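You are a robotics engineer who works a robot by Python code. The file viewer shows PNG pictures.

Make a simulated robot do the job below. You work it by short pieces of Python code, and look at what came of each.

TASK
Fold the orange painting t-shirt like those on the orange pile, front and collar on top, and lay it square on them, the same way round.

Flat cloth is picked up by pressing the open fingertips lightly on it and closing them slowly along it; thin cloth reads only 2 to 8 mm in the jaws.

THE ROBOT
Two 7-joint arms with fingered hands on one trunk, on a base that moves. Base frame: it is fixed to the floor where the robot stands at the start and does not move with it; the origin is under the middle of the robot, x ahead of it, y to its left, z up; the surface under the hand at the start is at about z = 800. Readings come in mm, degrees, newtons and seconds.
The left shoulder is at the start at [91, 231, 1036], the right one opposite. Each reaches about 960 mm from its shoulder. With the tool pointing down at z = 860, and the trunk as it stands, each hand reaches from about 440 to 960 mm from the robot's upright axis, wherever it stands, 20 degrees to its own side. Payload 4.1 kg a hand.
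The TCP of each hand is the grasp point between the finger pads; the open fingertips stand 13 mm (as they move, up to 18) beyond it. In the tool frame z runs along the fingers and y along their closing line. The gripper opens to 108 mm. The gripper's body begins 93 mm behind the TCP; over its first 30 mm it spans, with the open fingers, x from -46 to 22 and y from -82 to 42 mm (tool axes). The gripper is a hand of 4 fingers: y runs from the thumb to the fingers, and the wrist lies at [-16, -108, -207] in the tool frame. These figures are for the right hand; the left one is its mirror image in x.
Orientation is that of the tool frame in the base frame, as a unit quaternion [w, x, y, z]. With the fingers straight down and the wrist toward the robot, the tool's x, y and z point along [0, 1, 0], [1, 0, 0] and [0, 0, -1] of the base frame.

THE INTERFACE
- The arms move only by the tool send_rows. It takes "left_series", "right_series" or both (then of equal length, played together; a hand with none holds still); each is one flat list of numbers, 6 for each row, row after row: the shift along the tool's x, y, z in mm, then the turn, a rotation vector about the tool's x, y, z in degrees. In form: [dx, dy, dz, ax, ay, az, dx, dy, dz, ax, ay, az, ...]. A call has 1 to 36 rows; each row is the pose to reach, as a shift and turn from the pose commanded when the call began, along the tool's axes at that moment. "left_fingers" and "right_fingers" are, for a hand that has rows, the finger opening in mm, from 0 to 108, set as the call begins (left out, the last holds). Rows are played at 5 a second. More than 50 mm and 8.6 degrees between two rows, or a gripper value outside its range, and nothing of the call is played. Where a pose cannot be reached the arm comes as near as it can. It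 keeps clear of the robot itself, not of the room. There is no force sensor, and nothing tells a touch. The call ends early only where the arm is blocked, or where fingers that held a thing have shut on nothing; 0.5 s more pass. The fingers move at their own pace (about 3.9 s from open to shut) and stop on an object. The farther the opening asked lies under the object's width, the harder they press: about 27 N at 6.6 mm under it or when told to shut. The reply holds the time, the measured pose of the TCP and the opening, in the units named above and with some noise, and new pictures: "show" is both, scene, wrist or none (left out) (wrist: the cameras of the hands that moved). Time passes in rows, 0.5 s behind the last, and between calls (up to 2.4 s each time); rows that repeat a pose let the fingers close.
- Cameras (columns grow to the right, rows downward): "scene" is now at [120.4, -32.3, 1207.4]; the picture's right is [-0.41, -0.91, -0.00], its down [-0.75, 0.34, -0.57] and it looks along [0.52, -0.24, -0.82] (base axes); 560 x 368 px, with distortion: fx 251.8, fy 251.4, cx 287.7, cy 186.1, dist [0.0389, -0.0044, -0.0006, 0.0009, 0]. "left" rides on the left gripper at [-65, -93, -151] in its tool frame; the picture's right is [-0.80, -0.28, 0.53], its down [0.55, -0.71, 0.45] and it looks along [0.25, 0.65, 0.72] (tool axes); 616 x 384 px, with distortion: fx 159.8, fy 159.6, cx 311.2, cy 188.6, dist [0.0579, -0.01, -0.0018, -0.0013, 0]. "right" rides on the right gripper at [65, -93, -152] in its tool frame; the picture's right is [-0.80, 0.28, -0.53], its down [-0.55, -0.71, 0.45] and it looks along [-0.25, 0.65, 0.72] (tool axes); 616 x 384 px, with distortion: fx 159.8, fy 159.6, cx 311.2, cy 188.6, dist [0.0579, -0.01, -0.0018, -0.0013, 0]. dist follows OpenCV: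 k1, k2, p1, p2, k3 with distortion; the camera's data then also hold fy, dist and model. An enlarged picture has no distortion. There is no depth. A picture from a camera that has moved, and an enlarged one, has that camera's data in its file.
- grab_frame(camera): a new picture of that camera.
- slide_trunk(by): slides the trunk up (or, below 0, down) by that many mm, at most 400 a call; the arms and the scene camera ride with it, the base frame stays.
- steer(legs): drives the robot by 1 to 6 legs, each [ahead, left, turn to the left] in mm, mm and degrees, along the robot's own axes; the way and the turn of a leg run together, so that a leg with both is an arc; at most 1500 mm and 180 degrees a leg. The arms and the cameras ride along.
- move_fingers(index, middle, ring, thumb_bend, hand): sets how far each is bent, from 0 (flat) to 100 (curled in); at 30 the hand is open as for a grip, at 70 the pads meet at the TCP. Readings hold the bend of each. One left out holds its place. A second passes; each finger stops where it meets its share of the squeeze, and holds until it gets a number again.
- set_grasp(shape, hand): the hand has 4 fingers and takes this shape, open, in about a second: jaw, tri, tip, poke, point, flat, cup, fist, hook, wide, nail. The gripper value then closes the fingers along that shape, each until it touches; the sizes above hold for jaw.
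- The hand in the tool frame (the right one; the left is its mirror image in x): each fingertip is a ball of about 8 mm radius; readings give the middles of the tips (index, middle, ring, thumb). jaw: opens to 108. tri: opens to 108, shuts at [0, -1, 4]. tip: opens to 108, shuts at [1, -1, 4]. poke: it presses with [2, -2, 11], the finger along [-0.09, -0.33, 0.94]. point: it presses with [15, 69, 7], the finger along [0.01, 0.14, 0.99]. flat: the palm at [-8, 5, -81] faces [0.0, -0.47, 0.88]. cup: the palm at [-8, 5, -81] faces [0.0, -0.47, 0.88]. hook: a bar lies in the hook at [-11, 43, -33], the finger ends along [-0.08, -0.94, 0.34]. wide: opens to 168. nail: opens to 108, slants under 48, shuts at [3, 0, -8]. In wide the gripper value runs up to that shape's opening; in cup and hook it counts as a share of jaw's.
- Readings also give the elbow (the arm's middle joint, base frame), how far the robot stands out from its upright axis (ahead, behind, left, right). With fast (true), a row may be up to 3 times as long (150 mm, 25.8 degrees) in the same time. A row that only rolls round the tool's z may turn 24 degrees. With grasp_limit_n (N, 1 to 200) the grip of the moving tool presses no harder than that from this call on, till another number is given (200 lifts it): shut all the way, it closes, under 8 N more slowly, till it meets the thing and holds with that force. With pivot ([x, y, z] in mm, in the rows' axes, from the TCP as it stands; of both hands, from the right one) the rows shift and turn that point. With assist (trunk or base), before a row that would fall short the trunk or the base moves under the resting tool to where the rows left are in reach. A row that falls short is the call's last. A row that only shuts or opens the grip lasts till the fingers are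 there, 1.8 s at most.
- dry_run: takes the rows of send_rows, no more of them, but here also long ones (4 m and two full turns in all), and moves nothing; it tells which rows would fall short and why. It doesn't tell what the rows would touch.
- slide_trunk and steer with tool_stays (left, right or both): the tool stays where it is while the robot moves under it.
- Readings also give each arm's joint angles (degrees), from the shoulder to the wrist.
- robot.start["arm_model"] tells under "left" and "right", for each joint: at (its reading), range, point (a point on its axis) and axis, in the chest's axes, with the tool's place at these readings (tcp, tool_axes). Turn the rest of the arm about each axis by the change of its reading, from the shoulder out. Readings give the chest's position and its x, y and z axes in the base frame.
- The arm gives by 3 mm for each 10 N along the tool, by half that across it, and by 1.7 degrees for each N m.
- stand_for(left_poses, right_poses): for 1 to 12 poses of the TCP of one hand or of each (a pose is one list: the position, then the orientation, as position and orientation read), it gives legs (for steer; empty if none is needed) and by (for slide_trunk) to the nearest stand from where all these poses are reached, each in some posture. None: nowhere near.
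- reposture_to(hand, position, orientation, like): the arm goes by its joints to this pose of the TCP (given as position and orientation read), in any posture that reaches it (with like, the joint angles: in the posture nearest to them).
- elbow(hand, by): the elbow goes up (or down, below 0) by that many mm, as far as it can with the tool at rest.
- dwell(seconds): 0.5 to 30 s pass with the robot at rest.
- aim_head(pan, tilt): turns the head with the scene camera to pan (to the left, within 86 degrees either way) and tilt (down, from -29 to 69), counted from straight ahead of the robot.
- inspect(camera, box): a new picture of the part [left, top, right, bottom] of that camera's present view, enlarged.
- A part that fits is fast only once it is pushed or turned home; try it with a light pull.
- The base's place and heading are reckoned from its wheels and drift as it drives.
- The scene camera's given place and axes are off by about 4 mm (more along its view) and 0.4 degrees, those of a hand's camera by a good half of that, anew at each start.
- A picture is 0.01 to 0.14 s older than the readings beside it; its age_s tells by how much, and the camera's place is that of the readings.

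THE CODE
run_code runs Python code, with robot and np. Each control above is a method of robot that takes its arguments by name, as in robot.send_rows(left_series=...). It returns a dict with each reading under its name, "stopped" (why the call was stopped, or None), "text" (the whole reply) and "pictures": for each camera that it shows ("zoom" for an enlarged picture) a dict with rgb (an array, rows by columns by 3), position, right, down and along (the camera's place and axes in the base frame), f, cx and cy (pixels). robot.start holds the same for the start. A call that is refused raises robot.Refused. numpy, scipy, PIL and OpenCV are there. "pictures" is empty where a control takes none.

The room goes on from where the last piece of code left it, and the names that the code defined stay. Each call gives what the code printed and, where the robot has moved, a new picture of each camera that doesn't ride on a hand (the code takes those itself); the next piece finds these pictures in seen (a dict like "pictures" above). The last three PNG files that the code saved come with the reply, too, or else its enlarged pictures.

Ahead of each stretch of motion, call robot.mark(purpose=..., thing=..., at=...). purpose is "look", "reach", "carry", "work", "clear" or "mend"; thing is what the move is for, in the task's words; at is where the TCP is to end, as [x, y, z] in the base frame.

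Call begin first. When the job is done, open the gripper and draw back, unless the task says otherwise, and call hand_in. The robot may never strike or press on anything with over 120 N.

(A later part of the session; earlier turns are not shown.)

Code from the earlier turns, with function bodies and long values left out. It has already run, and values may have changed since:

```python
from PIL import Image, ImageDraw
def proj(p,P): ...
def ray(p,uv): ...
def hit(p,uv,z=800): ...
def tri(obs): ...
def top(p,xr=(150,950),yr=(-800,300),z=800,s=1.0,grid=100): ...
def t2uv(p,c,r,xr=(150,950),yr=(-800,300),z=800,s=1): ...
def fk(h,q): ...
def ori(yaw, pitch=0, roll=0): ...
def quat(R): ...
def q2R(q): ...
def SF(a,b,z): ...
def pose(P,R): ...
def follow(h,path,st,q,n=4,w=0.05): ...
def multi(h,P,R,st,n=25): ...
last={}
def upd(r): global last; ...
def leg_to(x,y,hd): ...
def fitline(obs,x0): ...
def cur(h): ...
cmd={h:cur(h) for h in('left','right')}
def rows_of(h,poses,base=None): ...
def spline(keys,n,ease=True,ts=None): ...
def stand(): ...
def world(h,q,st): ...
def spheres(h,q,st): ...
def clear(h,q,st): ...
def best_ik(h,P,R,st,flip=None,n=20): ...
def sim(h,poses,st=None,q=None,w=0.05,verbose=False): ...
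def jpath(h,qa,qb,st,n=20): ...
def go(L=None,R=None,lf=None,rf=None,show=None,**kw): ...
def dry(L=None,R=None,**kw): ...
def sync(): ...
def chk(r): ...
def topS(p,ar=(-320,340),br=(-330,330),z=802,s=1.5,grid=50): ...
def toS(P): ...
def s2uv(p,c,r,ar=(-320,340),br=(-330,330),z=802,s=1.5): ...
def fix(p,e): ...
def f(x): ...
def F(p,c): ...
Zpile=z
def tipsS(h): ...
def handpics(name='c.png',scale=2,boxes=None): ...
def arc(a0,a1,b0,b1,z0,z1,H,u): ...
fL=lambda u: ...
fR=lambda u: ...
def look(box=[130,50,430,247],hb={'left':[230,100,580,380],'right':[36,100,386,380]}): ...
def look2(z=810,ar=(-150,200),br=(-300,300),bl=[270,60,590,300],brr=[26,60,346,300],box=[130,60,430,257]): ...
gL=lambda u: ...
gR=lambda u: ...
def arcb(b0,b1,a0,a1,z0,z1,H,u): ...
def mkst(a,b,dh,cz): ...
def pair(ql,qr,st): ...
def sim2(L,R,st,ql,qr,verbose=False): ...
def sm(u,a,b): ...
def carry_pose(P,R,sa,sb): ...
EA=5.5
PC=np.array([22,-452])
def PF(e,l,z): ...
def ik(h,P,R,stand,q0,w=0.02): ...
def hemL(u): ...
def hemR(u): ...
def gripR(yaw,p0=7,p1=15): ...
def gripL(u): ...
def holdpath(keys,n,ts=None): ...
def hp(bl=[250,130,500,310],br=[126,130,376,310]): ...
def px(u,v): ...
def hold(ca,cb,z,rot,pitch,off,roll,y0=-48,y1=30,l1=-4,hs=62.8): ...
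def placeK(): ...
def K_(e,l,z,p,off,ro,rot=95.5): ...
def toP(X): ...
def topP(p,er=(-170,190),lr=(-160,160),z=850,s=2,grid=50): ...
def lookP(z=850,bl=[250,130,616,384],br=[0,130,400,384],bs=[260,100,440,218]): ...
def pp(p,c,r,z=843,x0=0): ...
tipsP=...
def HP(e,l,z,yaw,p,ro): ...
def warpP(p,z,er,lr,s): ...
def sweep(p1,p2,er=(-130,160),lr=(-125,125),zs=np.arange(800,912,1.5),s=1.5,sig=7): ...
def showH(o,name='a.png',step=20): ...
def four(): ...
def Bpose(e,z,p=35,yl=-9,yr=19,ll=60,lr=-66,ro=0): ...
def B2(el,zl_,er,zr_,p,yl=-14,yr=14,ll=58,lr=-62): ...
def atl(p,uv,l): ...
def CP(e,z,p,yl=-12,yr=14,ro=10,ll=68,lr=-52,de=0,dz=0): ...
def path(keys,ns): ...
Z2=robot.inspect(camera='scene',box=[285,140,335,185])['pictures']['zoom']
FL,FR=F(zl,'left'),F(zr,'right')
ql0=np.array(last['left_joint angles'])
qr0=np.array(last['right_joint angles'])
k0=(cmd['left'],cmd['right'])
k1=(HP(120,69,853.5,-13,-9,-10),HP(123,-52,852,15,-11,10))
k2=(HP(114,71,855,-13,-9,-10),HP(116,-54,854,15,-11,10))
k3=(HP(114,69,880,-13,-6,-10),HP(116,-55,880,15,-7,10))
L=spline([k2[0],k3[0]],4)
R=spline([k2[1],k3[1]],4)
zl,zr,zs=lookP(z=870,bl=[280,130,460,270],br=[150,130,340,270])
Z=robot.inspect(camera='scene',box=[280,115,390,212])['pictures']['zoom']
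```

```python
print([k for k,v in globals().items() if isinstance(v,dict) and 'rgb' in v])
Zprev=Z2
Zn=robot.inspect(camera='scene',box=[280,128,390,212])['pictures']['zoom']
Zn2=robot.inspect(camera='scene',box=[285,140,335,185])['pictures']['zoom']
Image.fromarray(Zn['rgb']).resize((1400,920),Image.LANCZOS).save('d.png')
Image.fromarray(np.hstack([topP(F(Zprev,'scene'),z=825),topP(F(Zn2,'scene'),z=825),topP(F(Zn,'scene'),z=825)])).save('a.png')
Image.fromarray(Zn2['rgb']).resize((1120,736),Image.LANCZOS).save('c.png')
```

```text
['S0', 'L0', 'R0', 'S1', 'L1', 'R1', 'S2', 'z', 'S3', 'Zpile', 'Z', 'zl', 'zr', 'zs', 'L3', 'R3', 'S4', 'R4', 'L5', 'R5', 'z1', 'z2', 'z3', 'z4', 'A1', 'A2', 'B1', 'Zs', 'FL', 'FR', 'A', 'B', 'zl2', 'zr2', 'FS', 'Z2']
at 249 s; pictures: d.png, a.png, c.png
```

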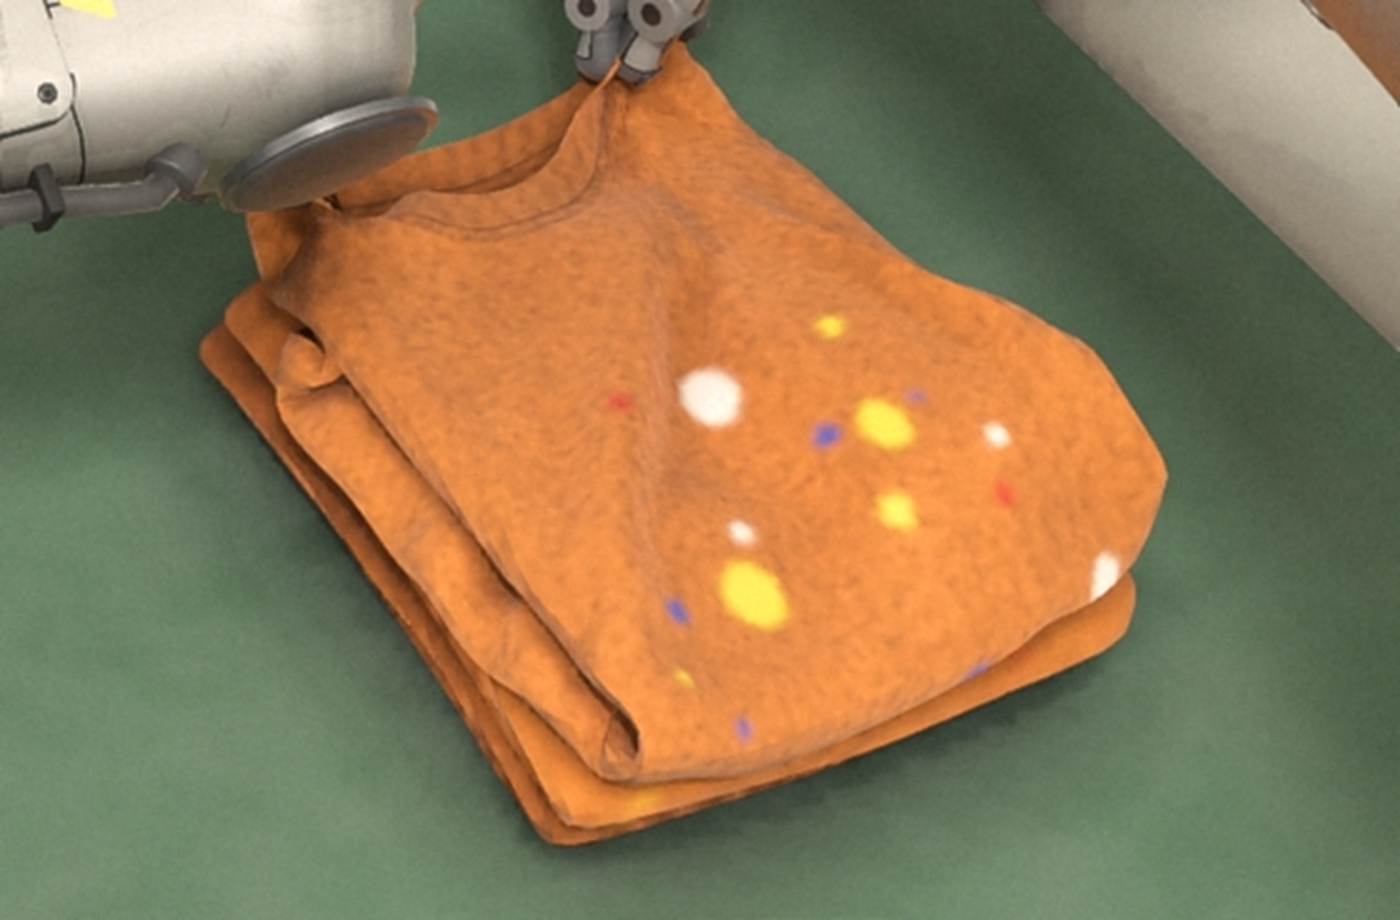

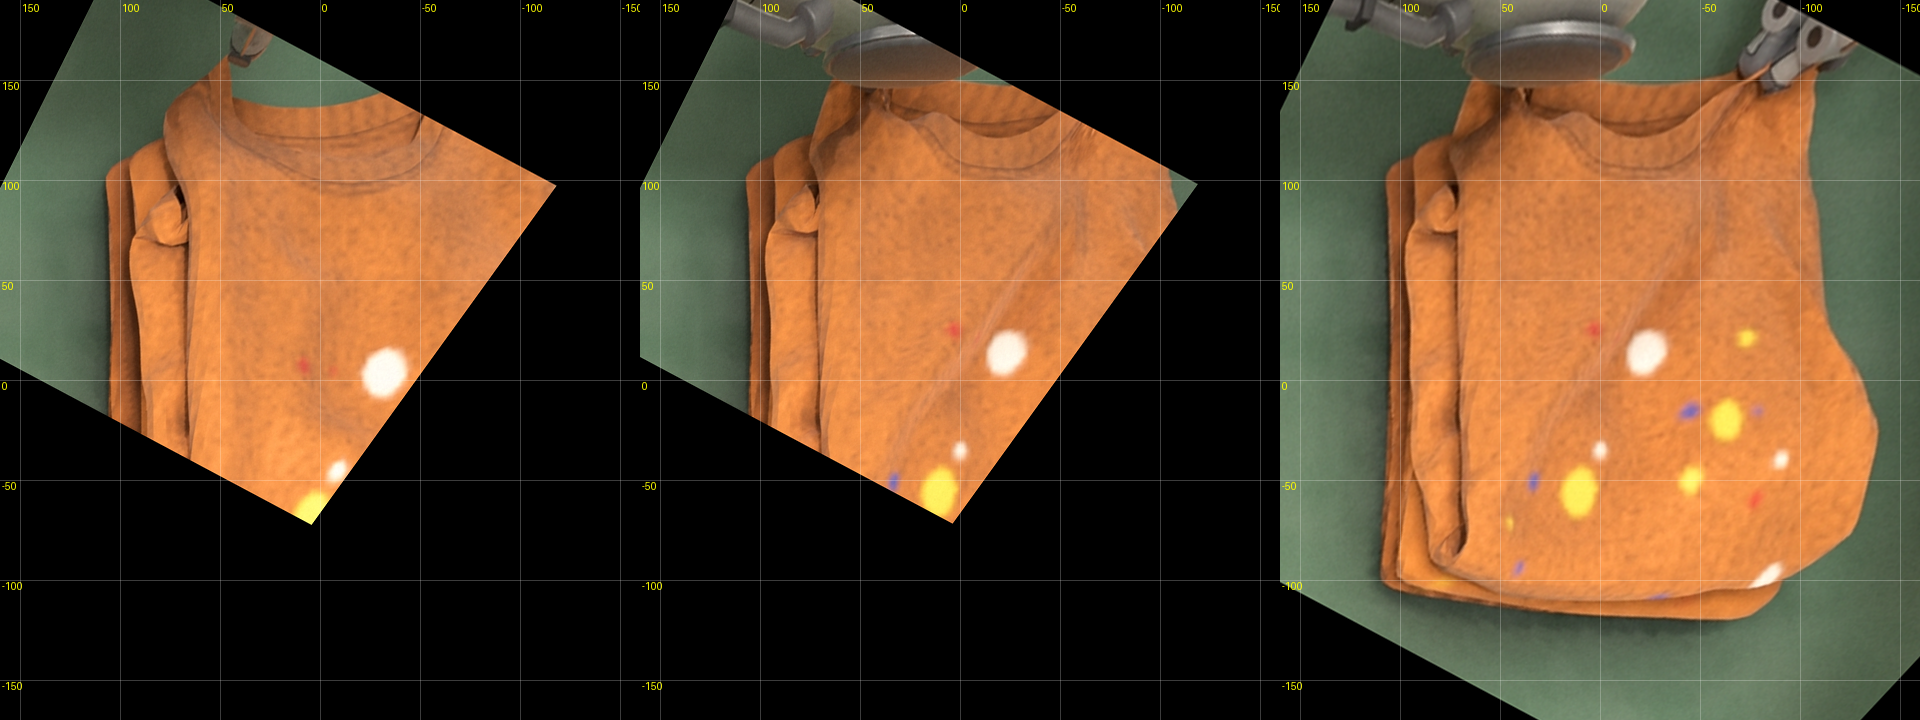

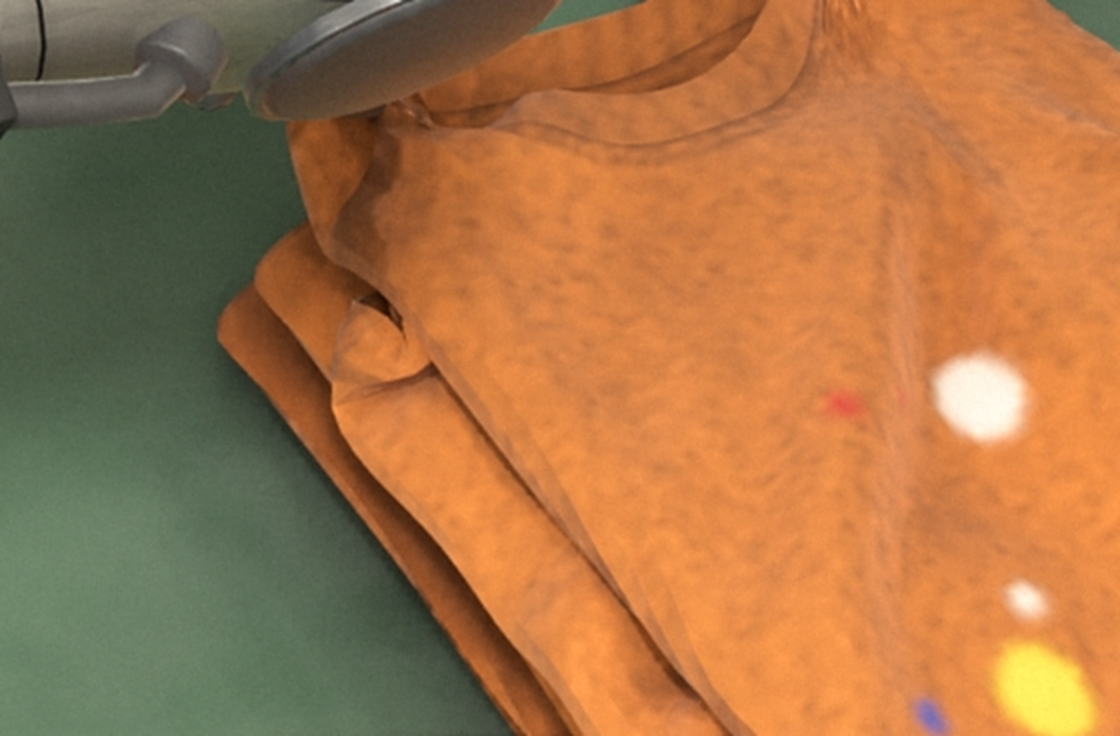

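```python
ql0=np.array(last['left_joint angles']);qr0=np.array(last['right_joint angles'])
k0=(cmd['left'],cmd['right'])
k1=(HP(100,64,925,-13,0,-10),HP(98,-56,925,15,0,10))
k2=(HP(72,62,968,-13,8,-10),HP(68,-57,968,15,8,10))
L=spline([k0[0],k1[0],k2[0]],9);R=spline([k0[1],k1[1],k2[1]],9)
print(sim2(L,R,stand(),ql0,qr0)[2:])
if dry(L,R):
    r=go(L,R)
    zl,zr,zs=lookP(z=870,bl=[280,130,616,384],br=[0,130,340,384])
    Z=robot.inspect(camera='scene',box=[280,110,390,212])['pictures']['zoom'];Image.fromarray(Z['rgb']).resize((1400,920),Image.LANCZOS).save('a.png')
```

```text
([0, 0], (38, 'cam', 'cam', 0), {'side': (54, 'wrist', 'r', 8), 'back': (159, 'knuckle', 'r', 0), 'shelf': (102, 'wrist', 'r', 0), 'table': (97, 'knuckle', 'l', 0)})
every row is in reach
left pos [ 415.1 -564.1  967.8] err [-0.1 -0.3 -0.2] ang 0.1 w 0.0 q [ 69  17 -74  88  24 -78  96] chest 1251.6
right pos [ 374.2 -675.9  968. ] err [-0.1 -0.3  0. ] ang 0.2 w 0.0 q [ 44  40 -26  89  64 -65   3] chest 1251.6
at 253 s; pictures: scene, b.png, c.png, a.png
```

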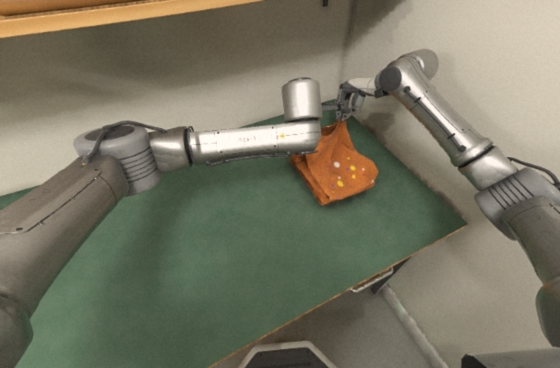

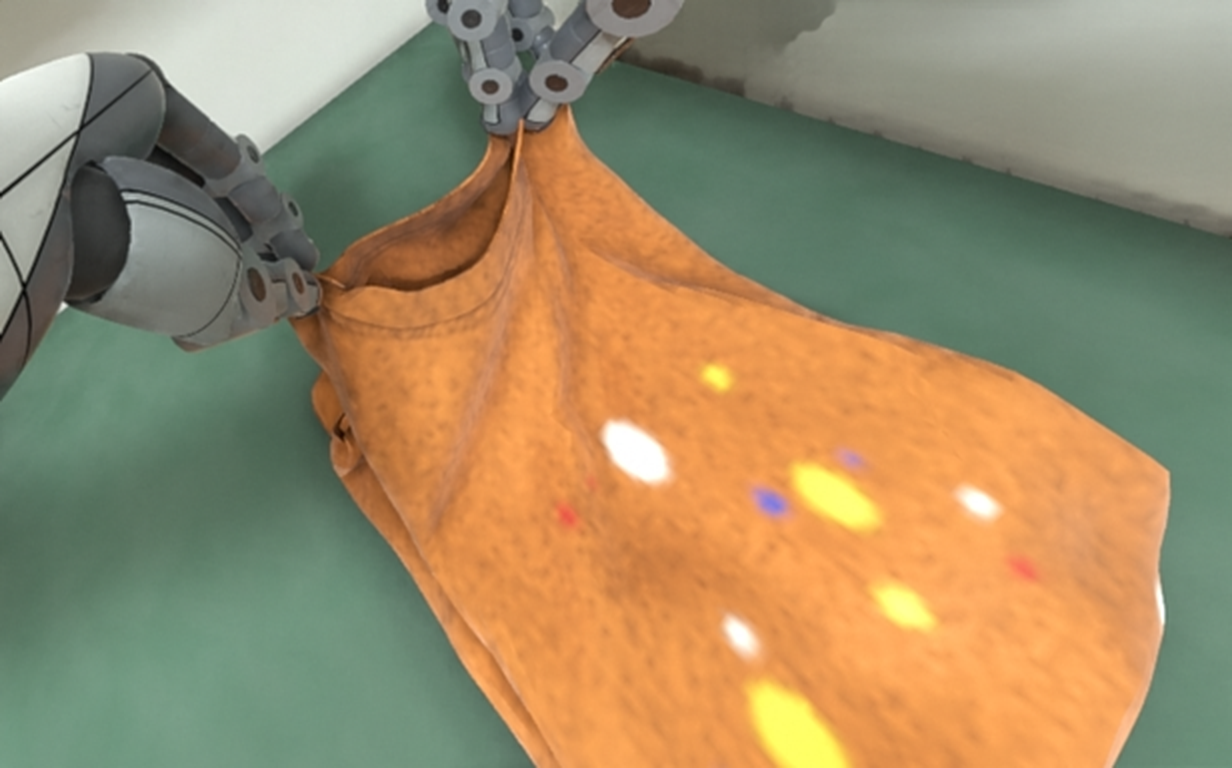

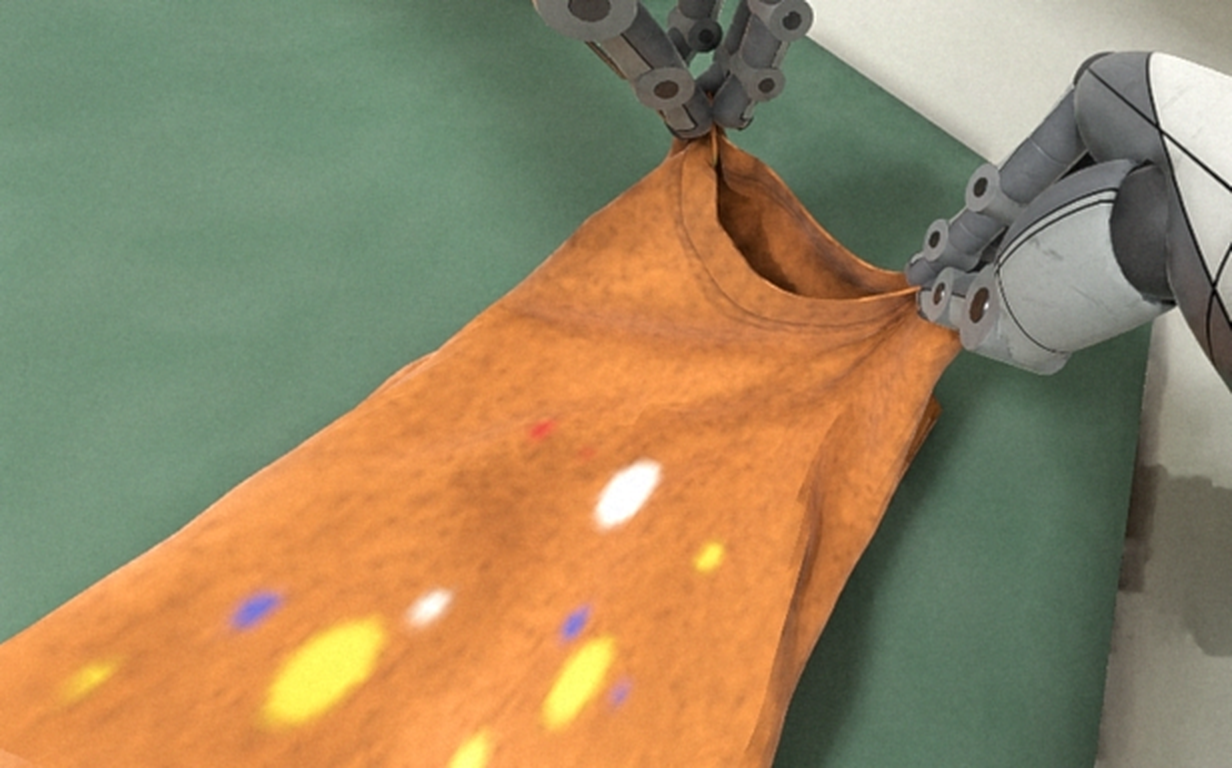

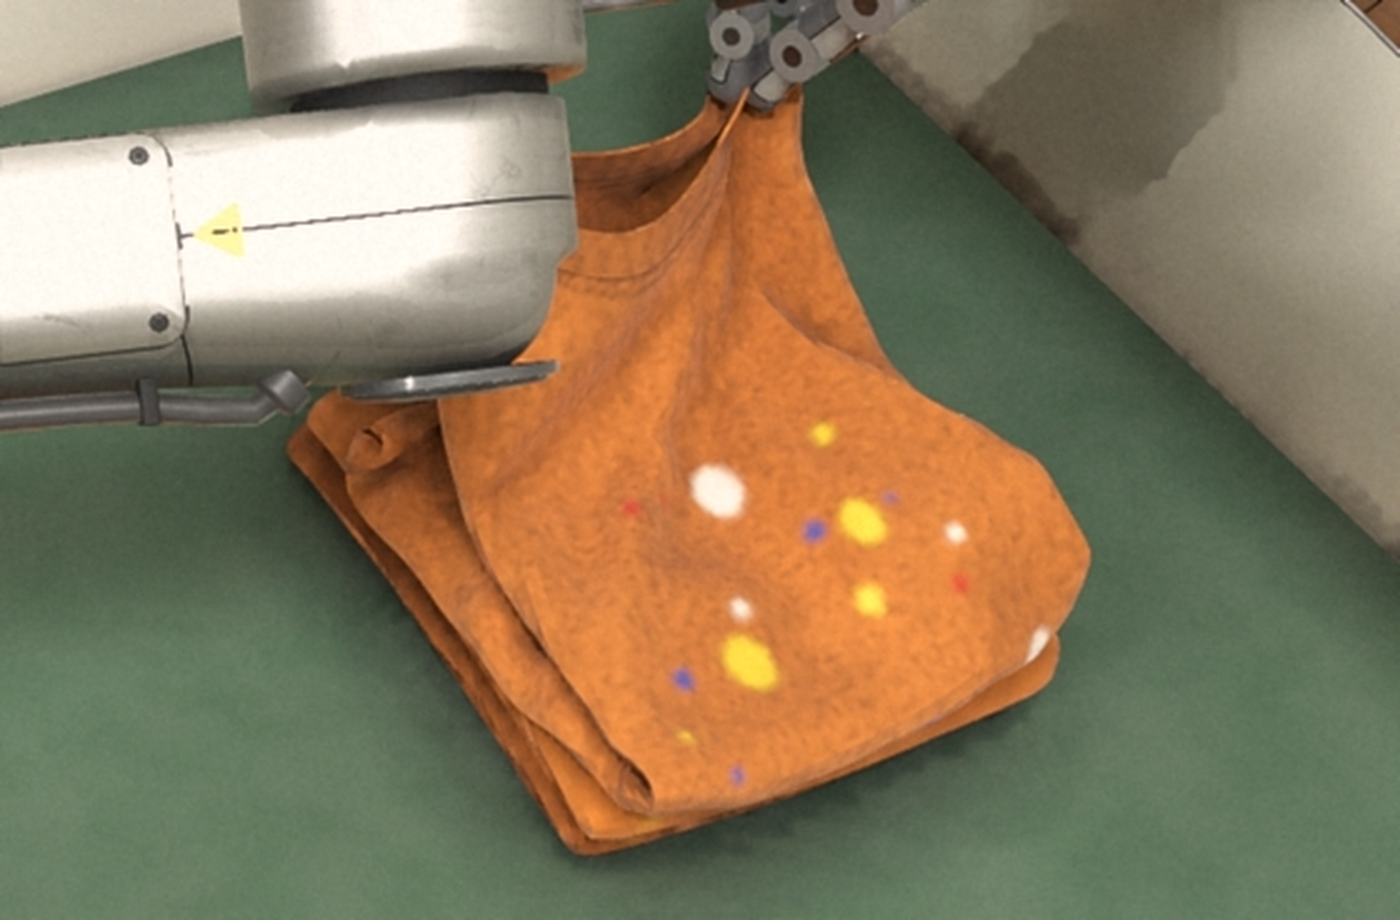

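```python
Z3=robot.inspect(camera='scene',box=[285,148,325,180])['pictures']['zoom'];Image.fromarray(Z3['rgb']).resize((1400,920),Image.LANCZOS).save('c.png')
Z4=robot.inspect(camera='left',box=[315,215,385,275])['pictures']['zoom'];Image.fromarray(Z4['rgb']).resize((1232,768),Image.LANCZOS).save('b.png')
Z5=robot.inspect(camera='right',box=[230,210,300,300])['pictures']['zoom'];Image.fromarray(Z5['rgb']).resize((1232,768),Image.LANCZOS).save('d.png')
print(last['left_elbow'] if 'left_elbow' in last else [k for k in last])
```

```text
[457.0, -120.0, 1134.0]
at 253 s; pictures: c.png, b.png, d.png
```

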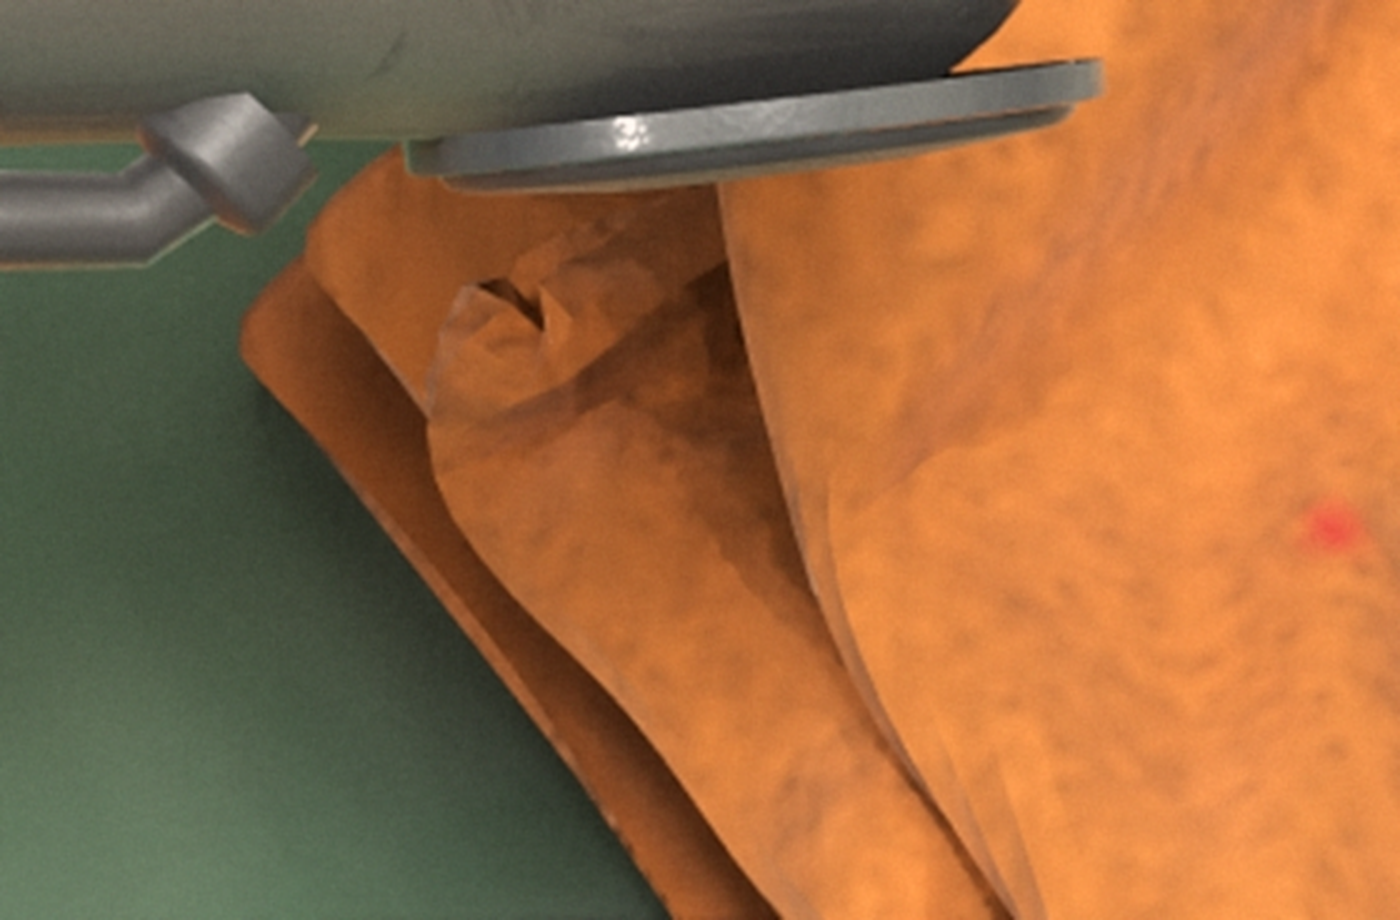

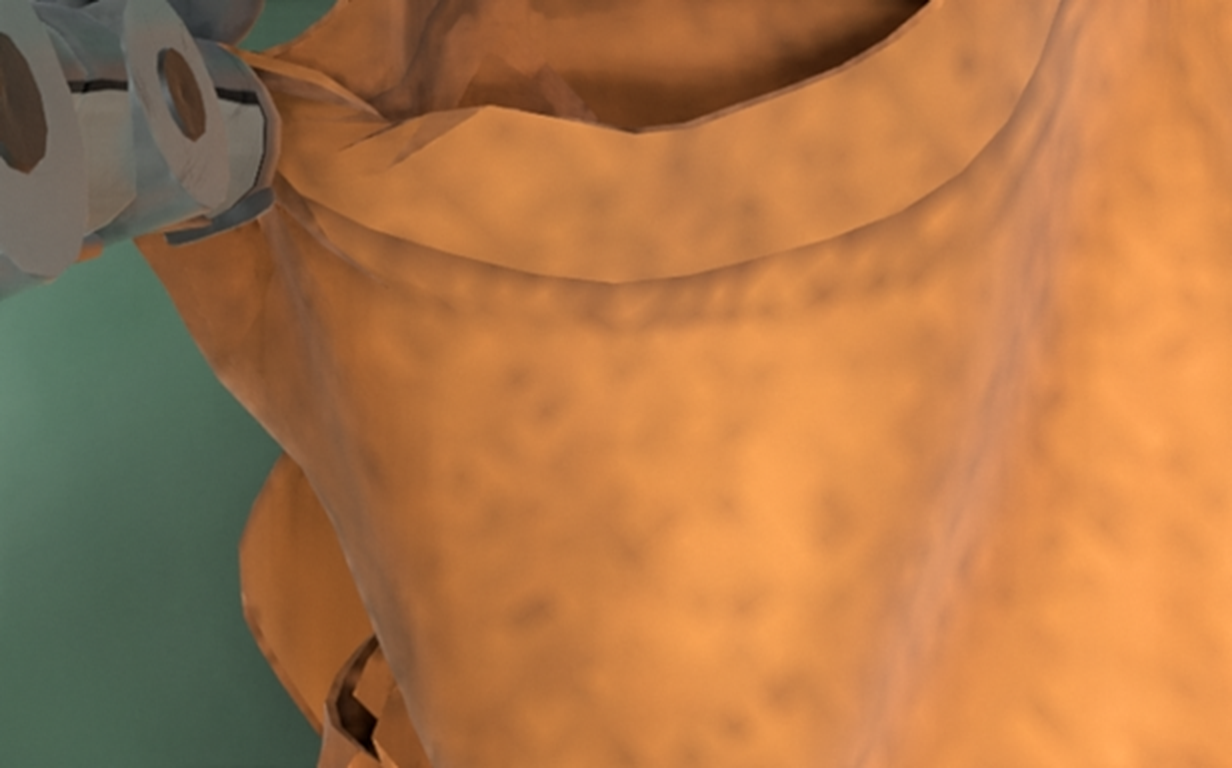

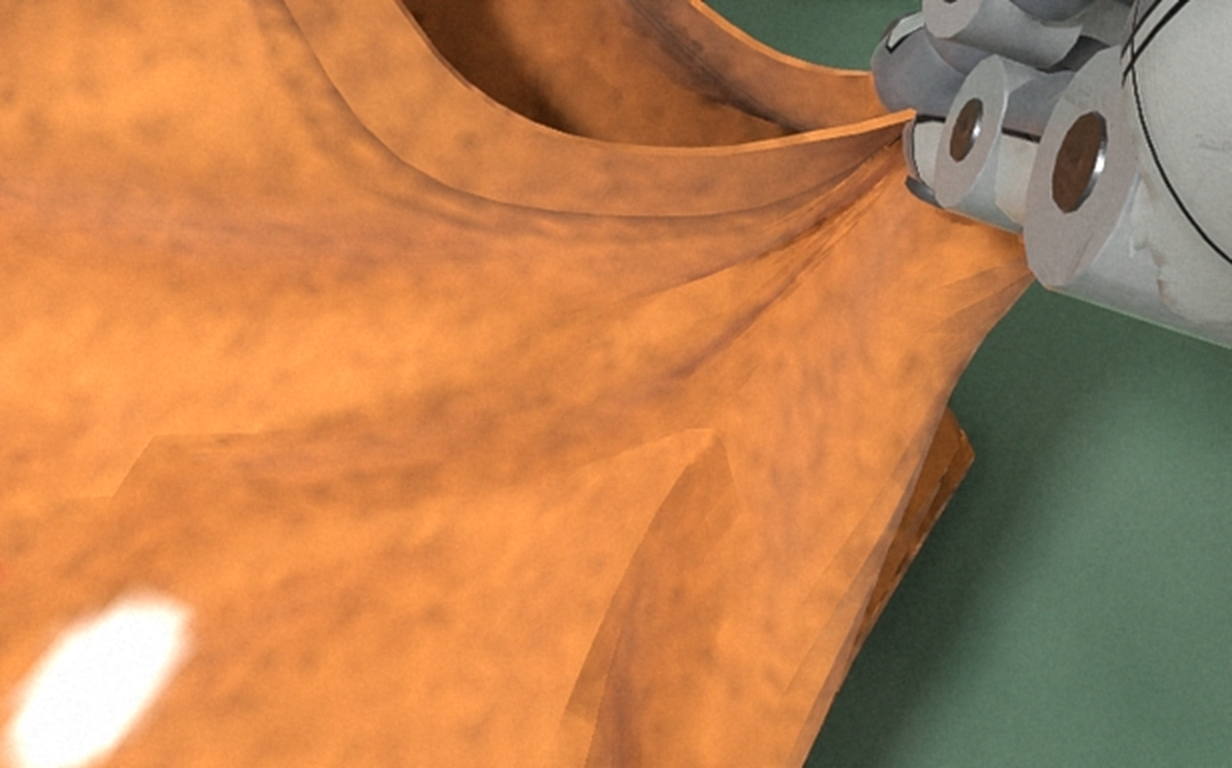

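```python
F3,F4,F5=F(Z3,'scene'),F(Z4,'left'),F(Z5,'right')
def p25(u,v):return (u/2.5-0.3,v/2.5-0.3)
for nm,a,b in [('opening far',(495,280),(372,637)),('opening near',(543,330),(372,750)),('corner',(470,288),(330,695)),('pile corner',(305,255),(240,560))]:
    X,e=tri([(F3,p25(*a)),(F4,px(*b))]);print(nm,toP(X).round(1),np.round(e,1))
for uv in [(430,430),(445,480),(600,385),(725,265),(620,228),(560,240),(520,270)]:
    print(uv,[toP(hit(F3,p25(*uv),z)).round()[:2] for z in (835,845,855,865)])
im=Z3['rgb'].astype(float).mean(2);im=np.clip((im-np.percentile(im,2))/(np.percentile(im[60:200,150:300],99)-np.percentile(im,2)),0,1)
Z6=robot.inspect(camera='scene',box=[294,152,310,166])['pictures']['zoom'];g=Z6['rgb'].astype(float)
g=np.clip((g-g.min((0,1)))/(np.percentile(g,99.5,axis=(0,1))-g.min((0,1))),0,1)
Image.fromarray((g.mean(2)*255).astype(np.uint8)).resize((1120,736),Image.LANCZOS).save('c.png')
print(toP(F3['position']))
```

```text
opening far [ 82.8  83.8 843.3] [0.2 0.2]
opening near [ 64.9  89.7 856.1] [1.5 1.5]
corner [ 76.5  91.3 851.8] [0.2 0.2]
pile corner [111.6  93.4 826.6] [0.6 0.6]
(430, 430) [array([73., 98.]), array([ 65., 103.]), array([ 57., 107.]), array([ 49., 112.])]
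(445, 480) [array([ 65., 100.]), array([ 57., 105.]), array([ 49., 110.]), array([ 42., 114.])]
(600, 385) [array([70., 77.]), array([62., 82.]), array([54., 87.]), array([46., 92.])]
(725, 265) [array([79., 55.]), array([71., 60.]), array([63., 66.]), array([55., 71.])]
(620, 228) [array([90., 62.]), array([82., 68.]), array([74., 73.]), array([66., 78.])]
(560, 240) [array([92., 70.]), array([84., 75.]), array([75., 80.]), array([67., 85.])]
(520, 270) [array([90., 76.]), array([82., 81.]), array([73., 86.]), array([65., 92.])]
[-416.82148568  389.05607454 1449.84383388]
at 253 s; pictures: c.png
```

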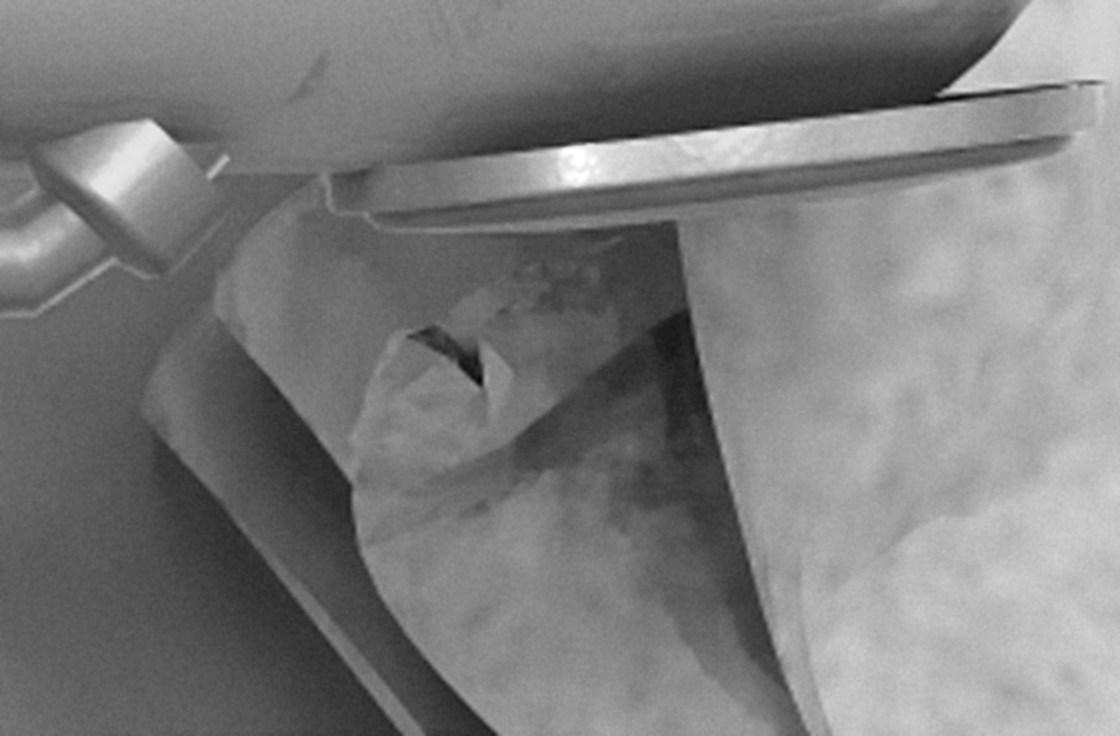

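```python
Fn=F(Zn,'scene')
for nm,uv,z in [('NL before',(615,810),835),('NL after',(568,823),835),('NR before',(1135,598),835),('NR after',(1125,632),835),('FL before',(223,322),827),('FL after',(225,322),827),('bottom NL',(555,843),813),('bottom FL',(200,350),810)]:
    print(nm,toP(hit(Fn,p25(*uv),z)).round(1))
print(EA,PC)
try:
    Image.fromarray(topP(F(Zpile,'scene'),z=833)).save('a.png')
except Exception as ex:print(ex)
```

```text
NL before [-104.5   91.9  835. ]
NL after [-102.1  105.3  835. ]
NR before [-113.4  -78.7  835. ]
NR after [-121.6  -68.3  835. ]
FL before [110.5  94.4 827. ]
FL after [110.2  93.8 827. ]
bottom NL [-94.8 101.9 813. ]
bottom FL [117.5  98.7 810. ]
5.5 [  22 -452]
at 253 s; pictures: a.png
```

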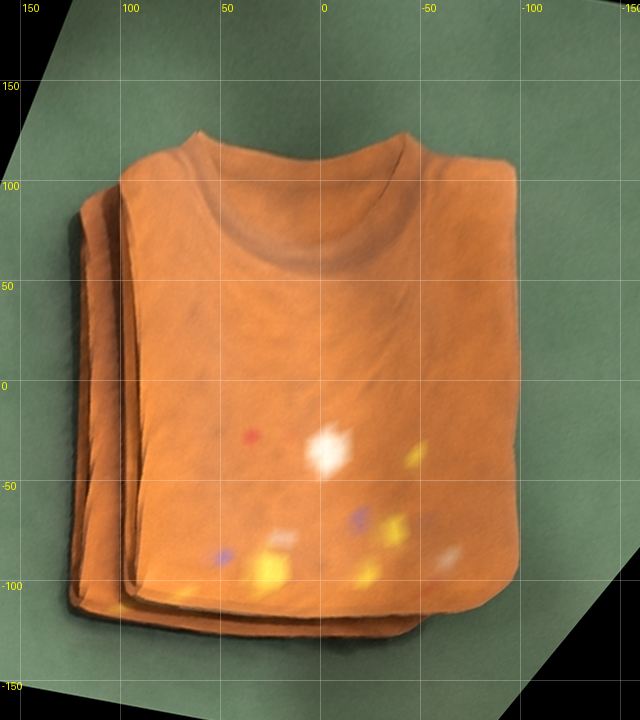

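```python
ql0=np.array(last['left_joint angles']);qr0=np.array(last['right_joint angles'])
k0=(cmd['left'],cmd['right'])
k1=(HP(84,66,915,-13,6,-10),HP(80,-53,915,15,6,10))
k2=(HP(94,68,876,-13,4,-10),HP(91,-52,876,15,4,10))
k3=(HP(108,68,862,-13,2,-10),HP(106,-52,861,15,2,10))
L=spline([k0[0],k1[0],k2[0],k3[0]],12);R=spline([k0[1],k1[1],k2[1],k3[1]],12)
print(sim2(L,R,stand(),ql0,qr0)[2:])
if dry(L,R):
    robot.mark(purpose='mend',thing='collar of the orange painting t-shirt (lay it down)',at=k3[0][0].round().tolist())
    r=go(L,R)
    zl,zr,zs=lookP(z=865,bl=[280,130,616,384],br=[0,130,340,384])
    Z=robot.inspect(camera='scene',box=[280,128,390,212])['pictures']['zoom'];Image.fromarray(Z['rgb']).resize((1400,920),Image.LANCZOS).save('d.png')
```

```text
([0, 0], (44, 'cam', 'cam', 11), {'side': (54, 'wrist', 'r', 0), 'back': (174, 'knuckle', 'l', 11), 'shelf': (137, 'upper', 'l', 0), 'table': (75, 'knuckle', 'r', 11)})
every row is in reach
left pos [ 451.2 -569.3  862.8] err [-0.1  0.1  0.8] ang 0.1 w 0.0 q [ 65  14 -77  72  27 -64  92] chest 1252.5
right pos [ 412.  -683.2  862.2] err [ 0.1 -0.5  1.2] ang 0.2 w 0.0 q [ 48  31 -32  67  63 -59  -7] chest 1252.5
at 259 s; pictures: scene, c.png, a.png, d.png
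```

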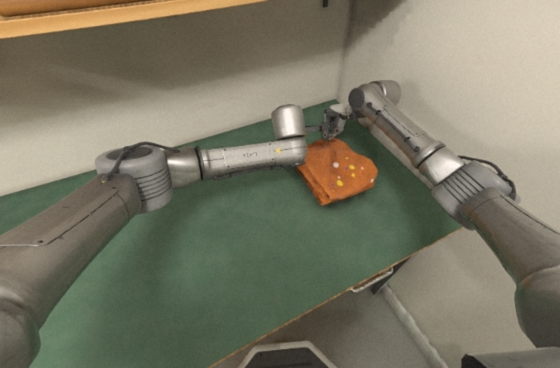

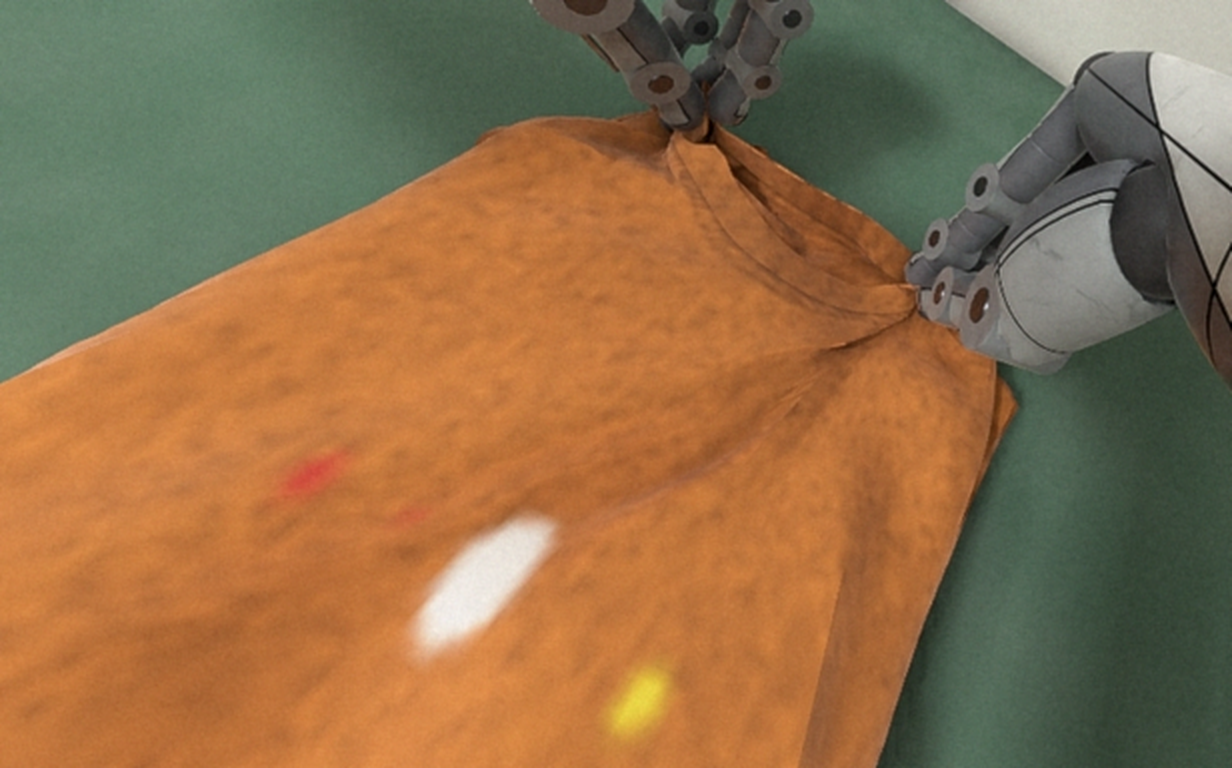

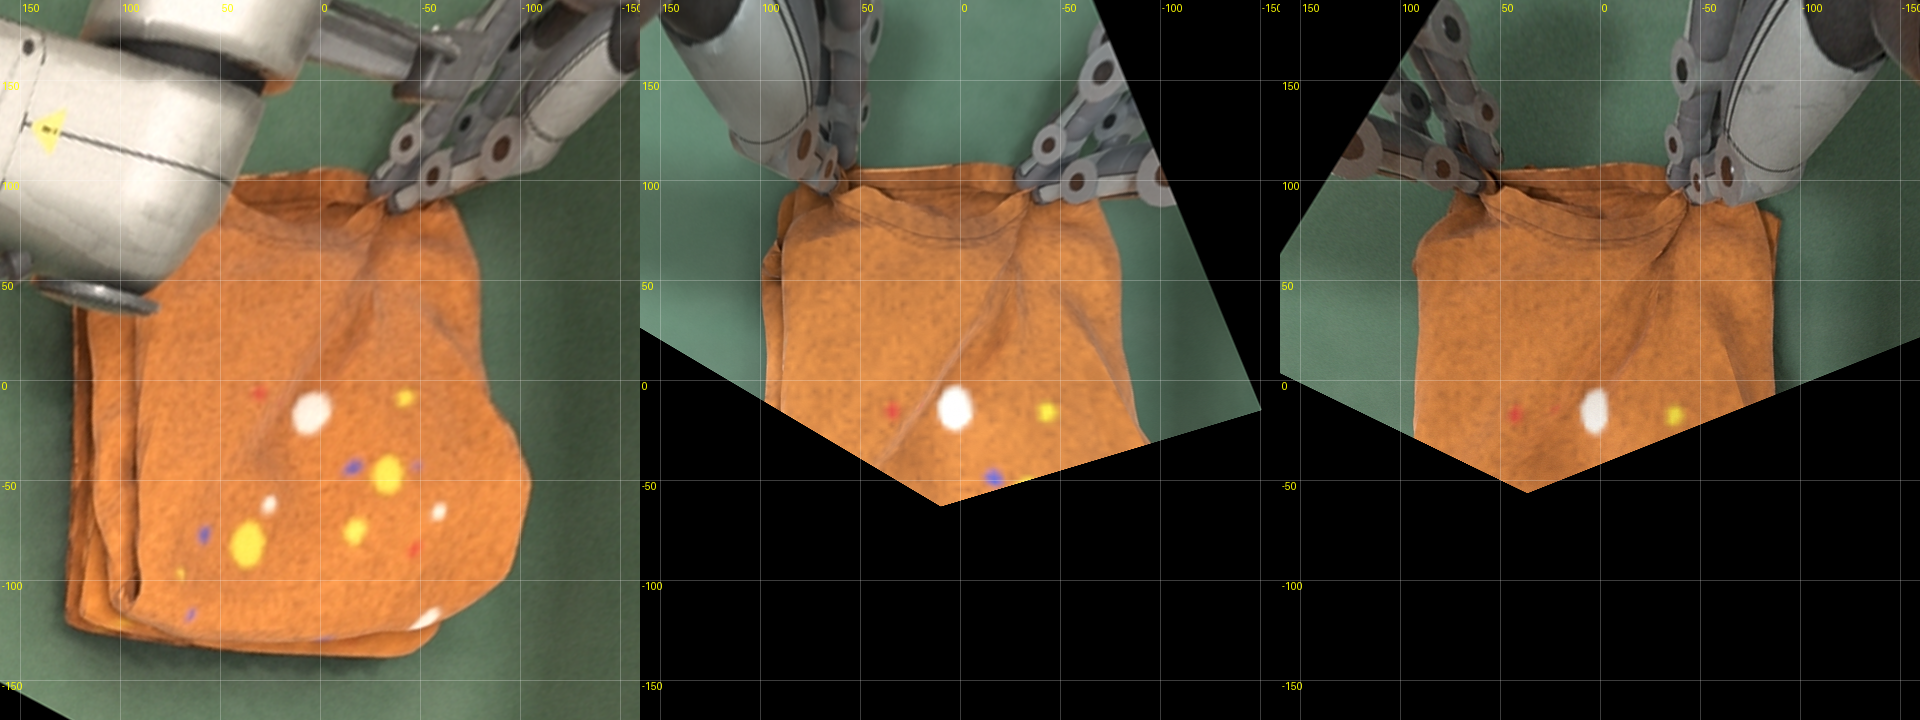

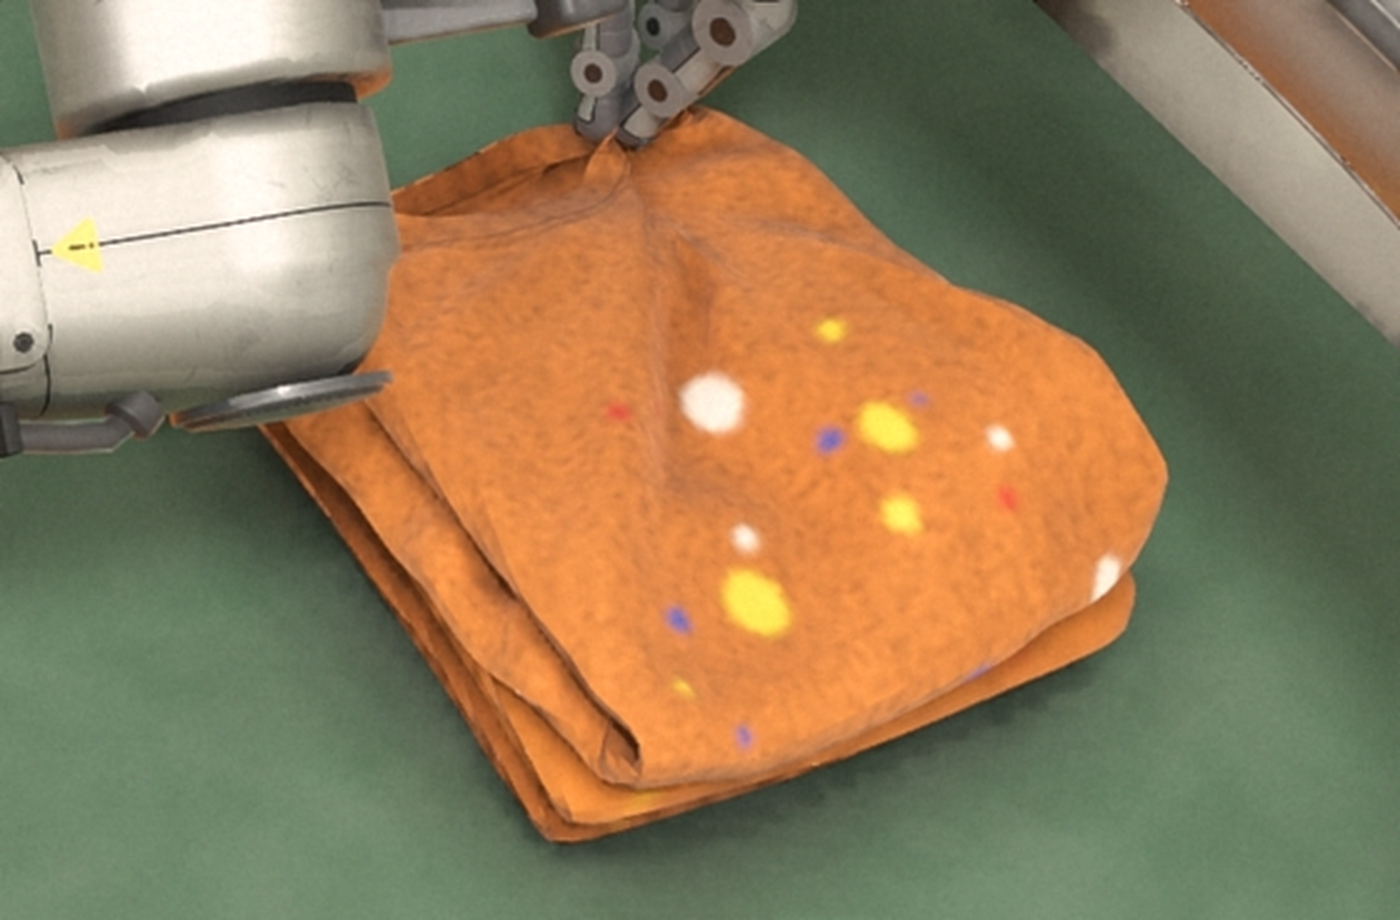

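```python
ql0=np.array(last['left_joint angles']);qr0=np.array(last['right_joint angles'])
k0=(cmd['left'],cmd['right'])
k1=(HP(123,64,867,-13,-1,-10),HP(121,-50,866,15,-1,10))
k2=(HP(127,68,895,-13,-3,-10),HP(125,-54,895,15,-3,10))
k3=(HP(118,78,945,-13,-5,-10),HP(116,-62,945,15,-5,10))
L=spline([k0[0],k1[0]],6,False)+spline([k1[0],k2[0],k3[0]],6);R=spline([k0[1],k1[1]],6,False)+spline([k1[1],k2[1],k3[1]],6)
print(sim2(L,R,stand(),ql0,qr0)[2:])
if dry(L,R):
    robot.mark(purpose='clear',thing='collar of the orange painting t-shirt',at=k3[0][0].round().tolist())
    r=go(L,R,lf=36,rf=36)
    zl,zr,zs=lookP(z=865,bl=[280,130,616,384],br=[0,130,340,384])
    Z=robot.inspect(camera='scene',box=[280,128,390,212])['pictures']['zoom'];Image.fromarray(Z['rgb']).resize((1400,920),Image.LANCZOS).save('d.png')
```

```text
([0, 0], (34, 'cam', 'cam', 5), {'side': (61, 'wrist', 'r', 11), 'back': (150, 'knuckle', 'r', 8), 'shelf': (56, 'wrist', 'l', 11), 'table': (76, 'knuckle', 'r', 0)})
every row is in reach
left pos [ 464.4 -563.1  944.8] err [ 0.5 -0.1 -0.2] ang 0.3 w 36.5 q [ 71  18 -71  77  42 -72  85] chest 1252.3
right pos [ 419.1 -696.   944.9] err [ 0.8 -0.6 -0.1] ang 0.1 w 37.4 q [ 58  32 -32  64  66 -72  -3] chest 1252.3
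at 264 s; pictures: scene, c.png, a.png, d.png
```

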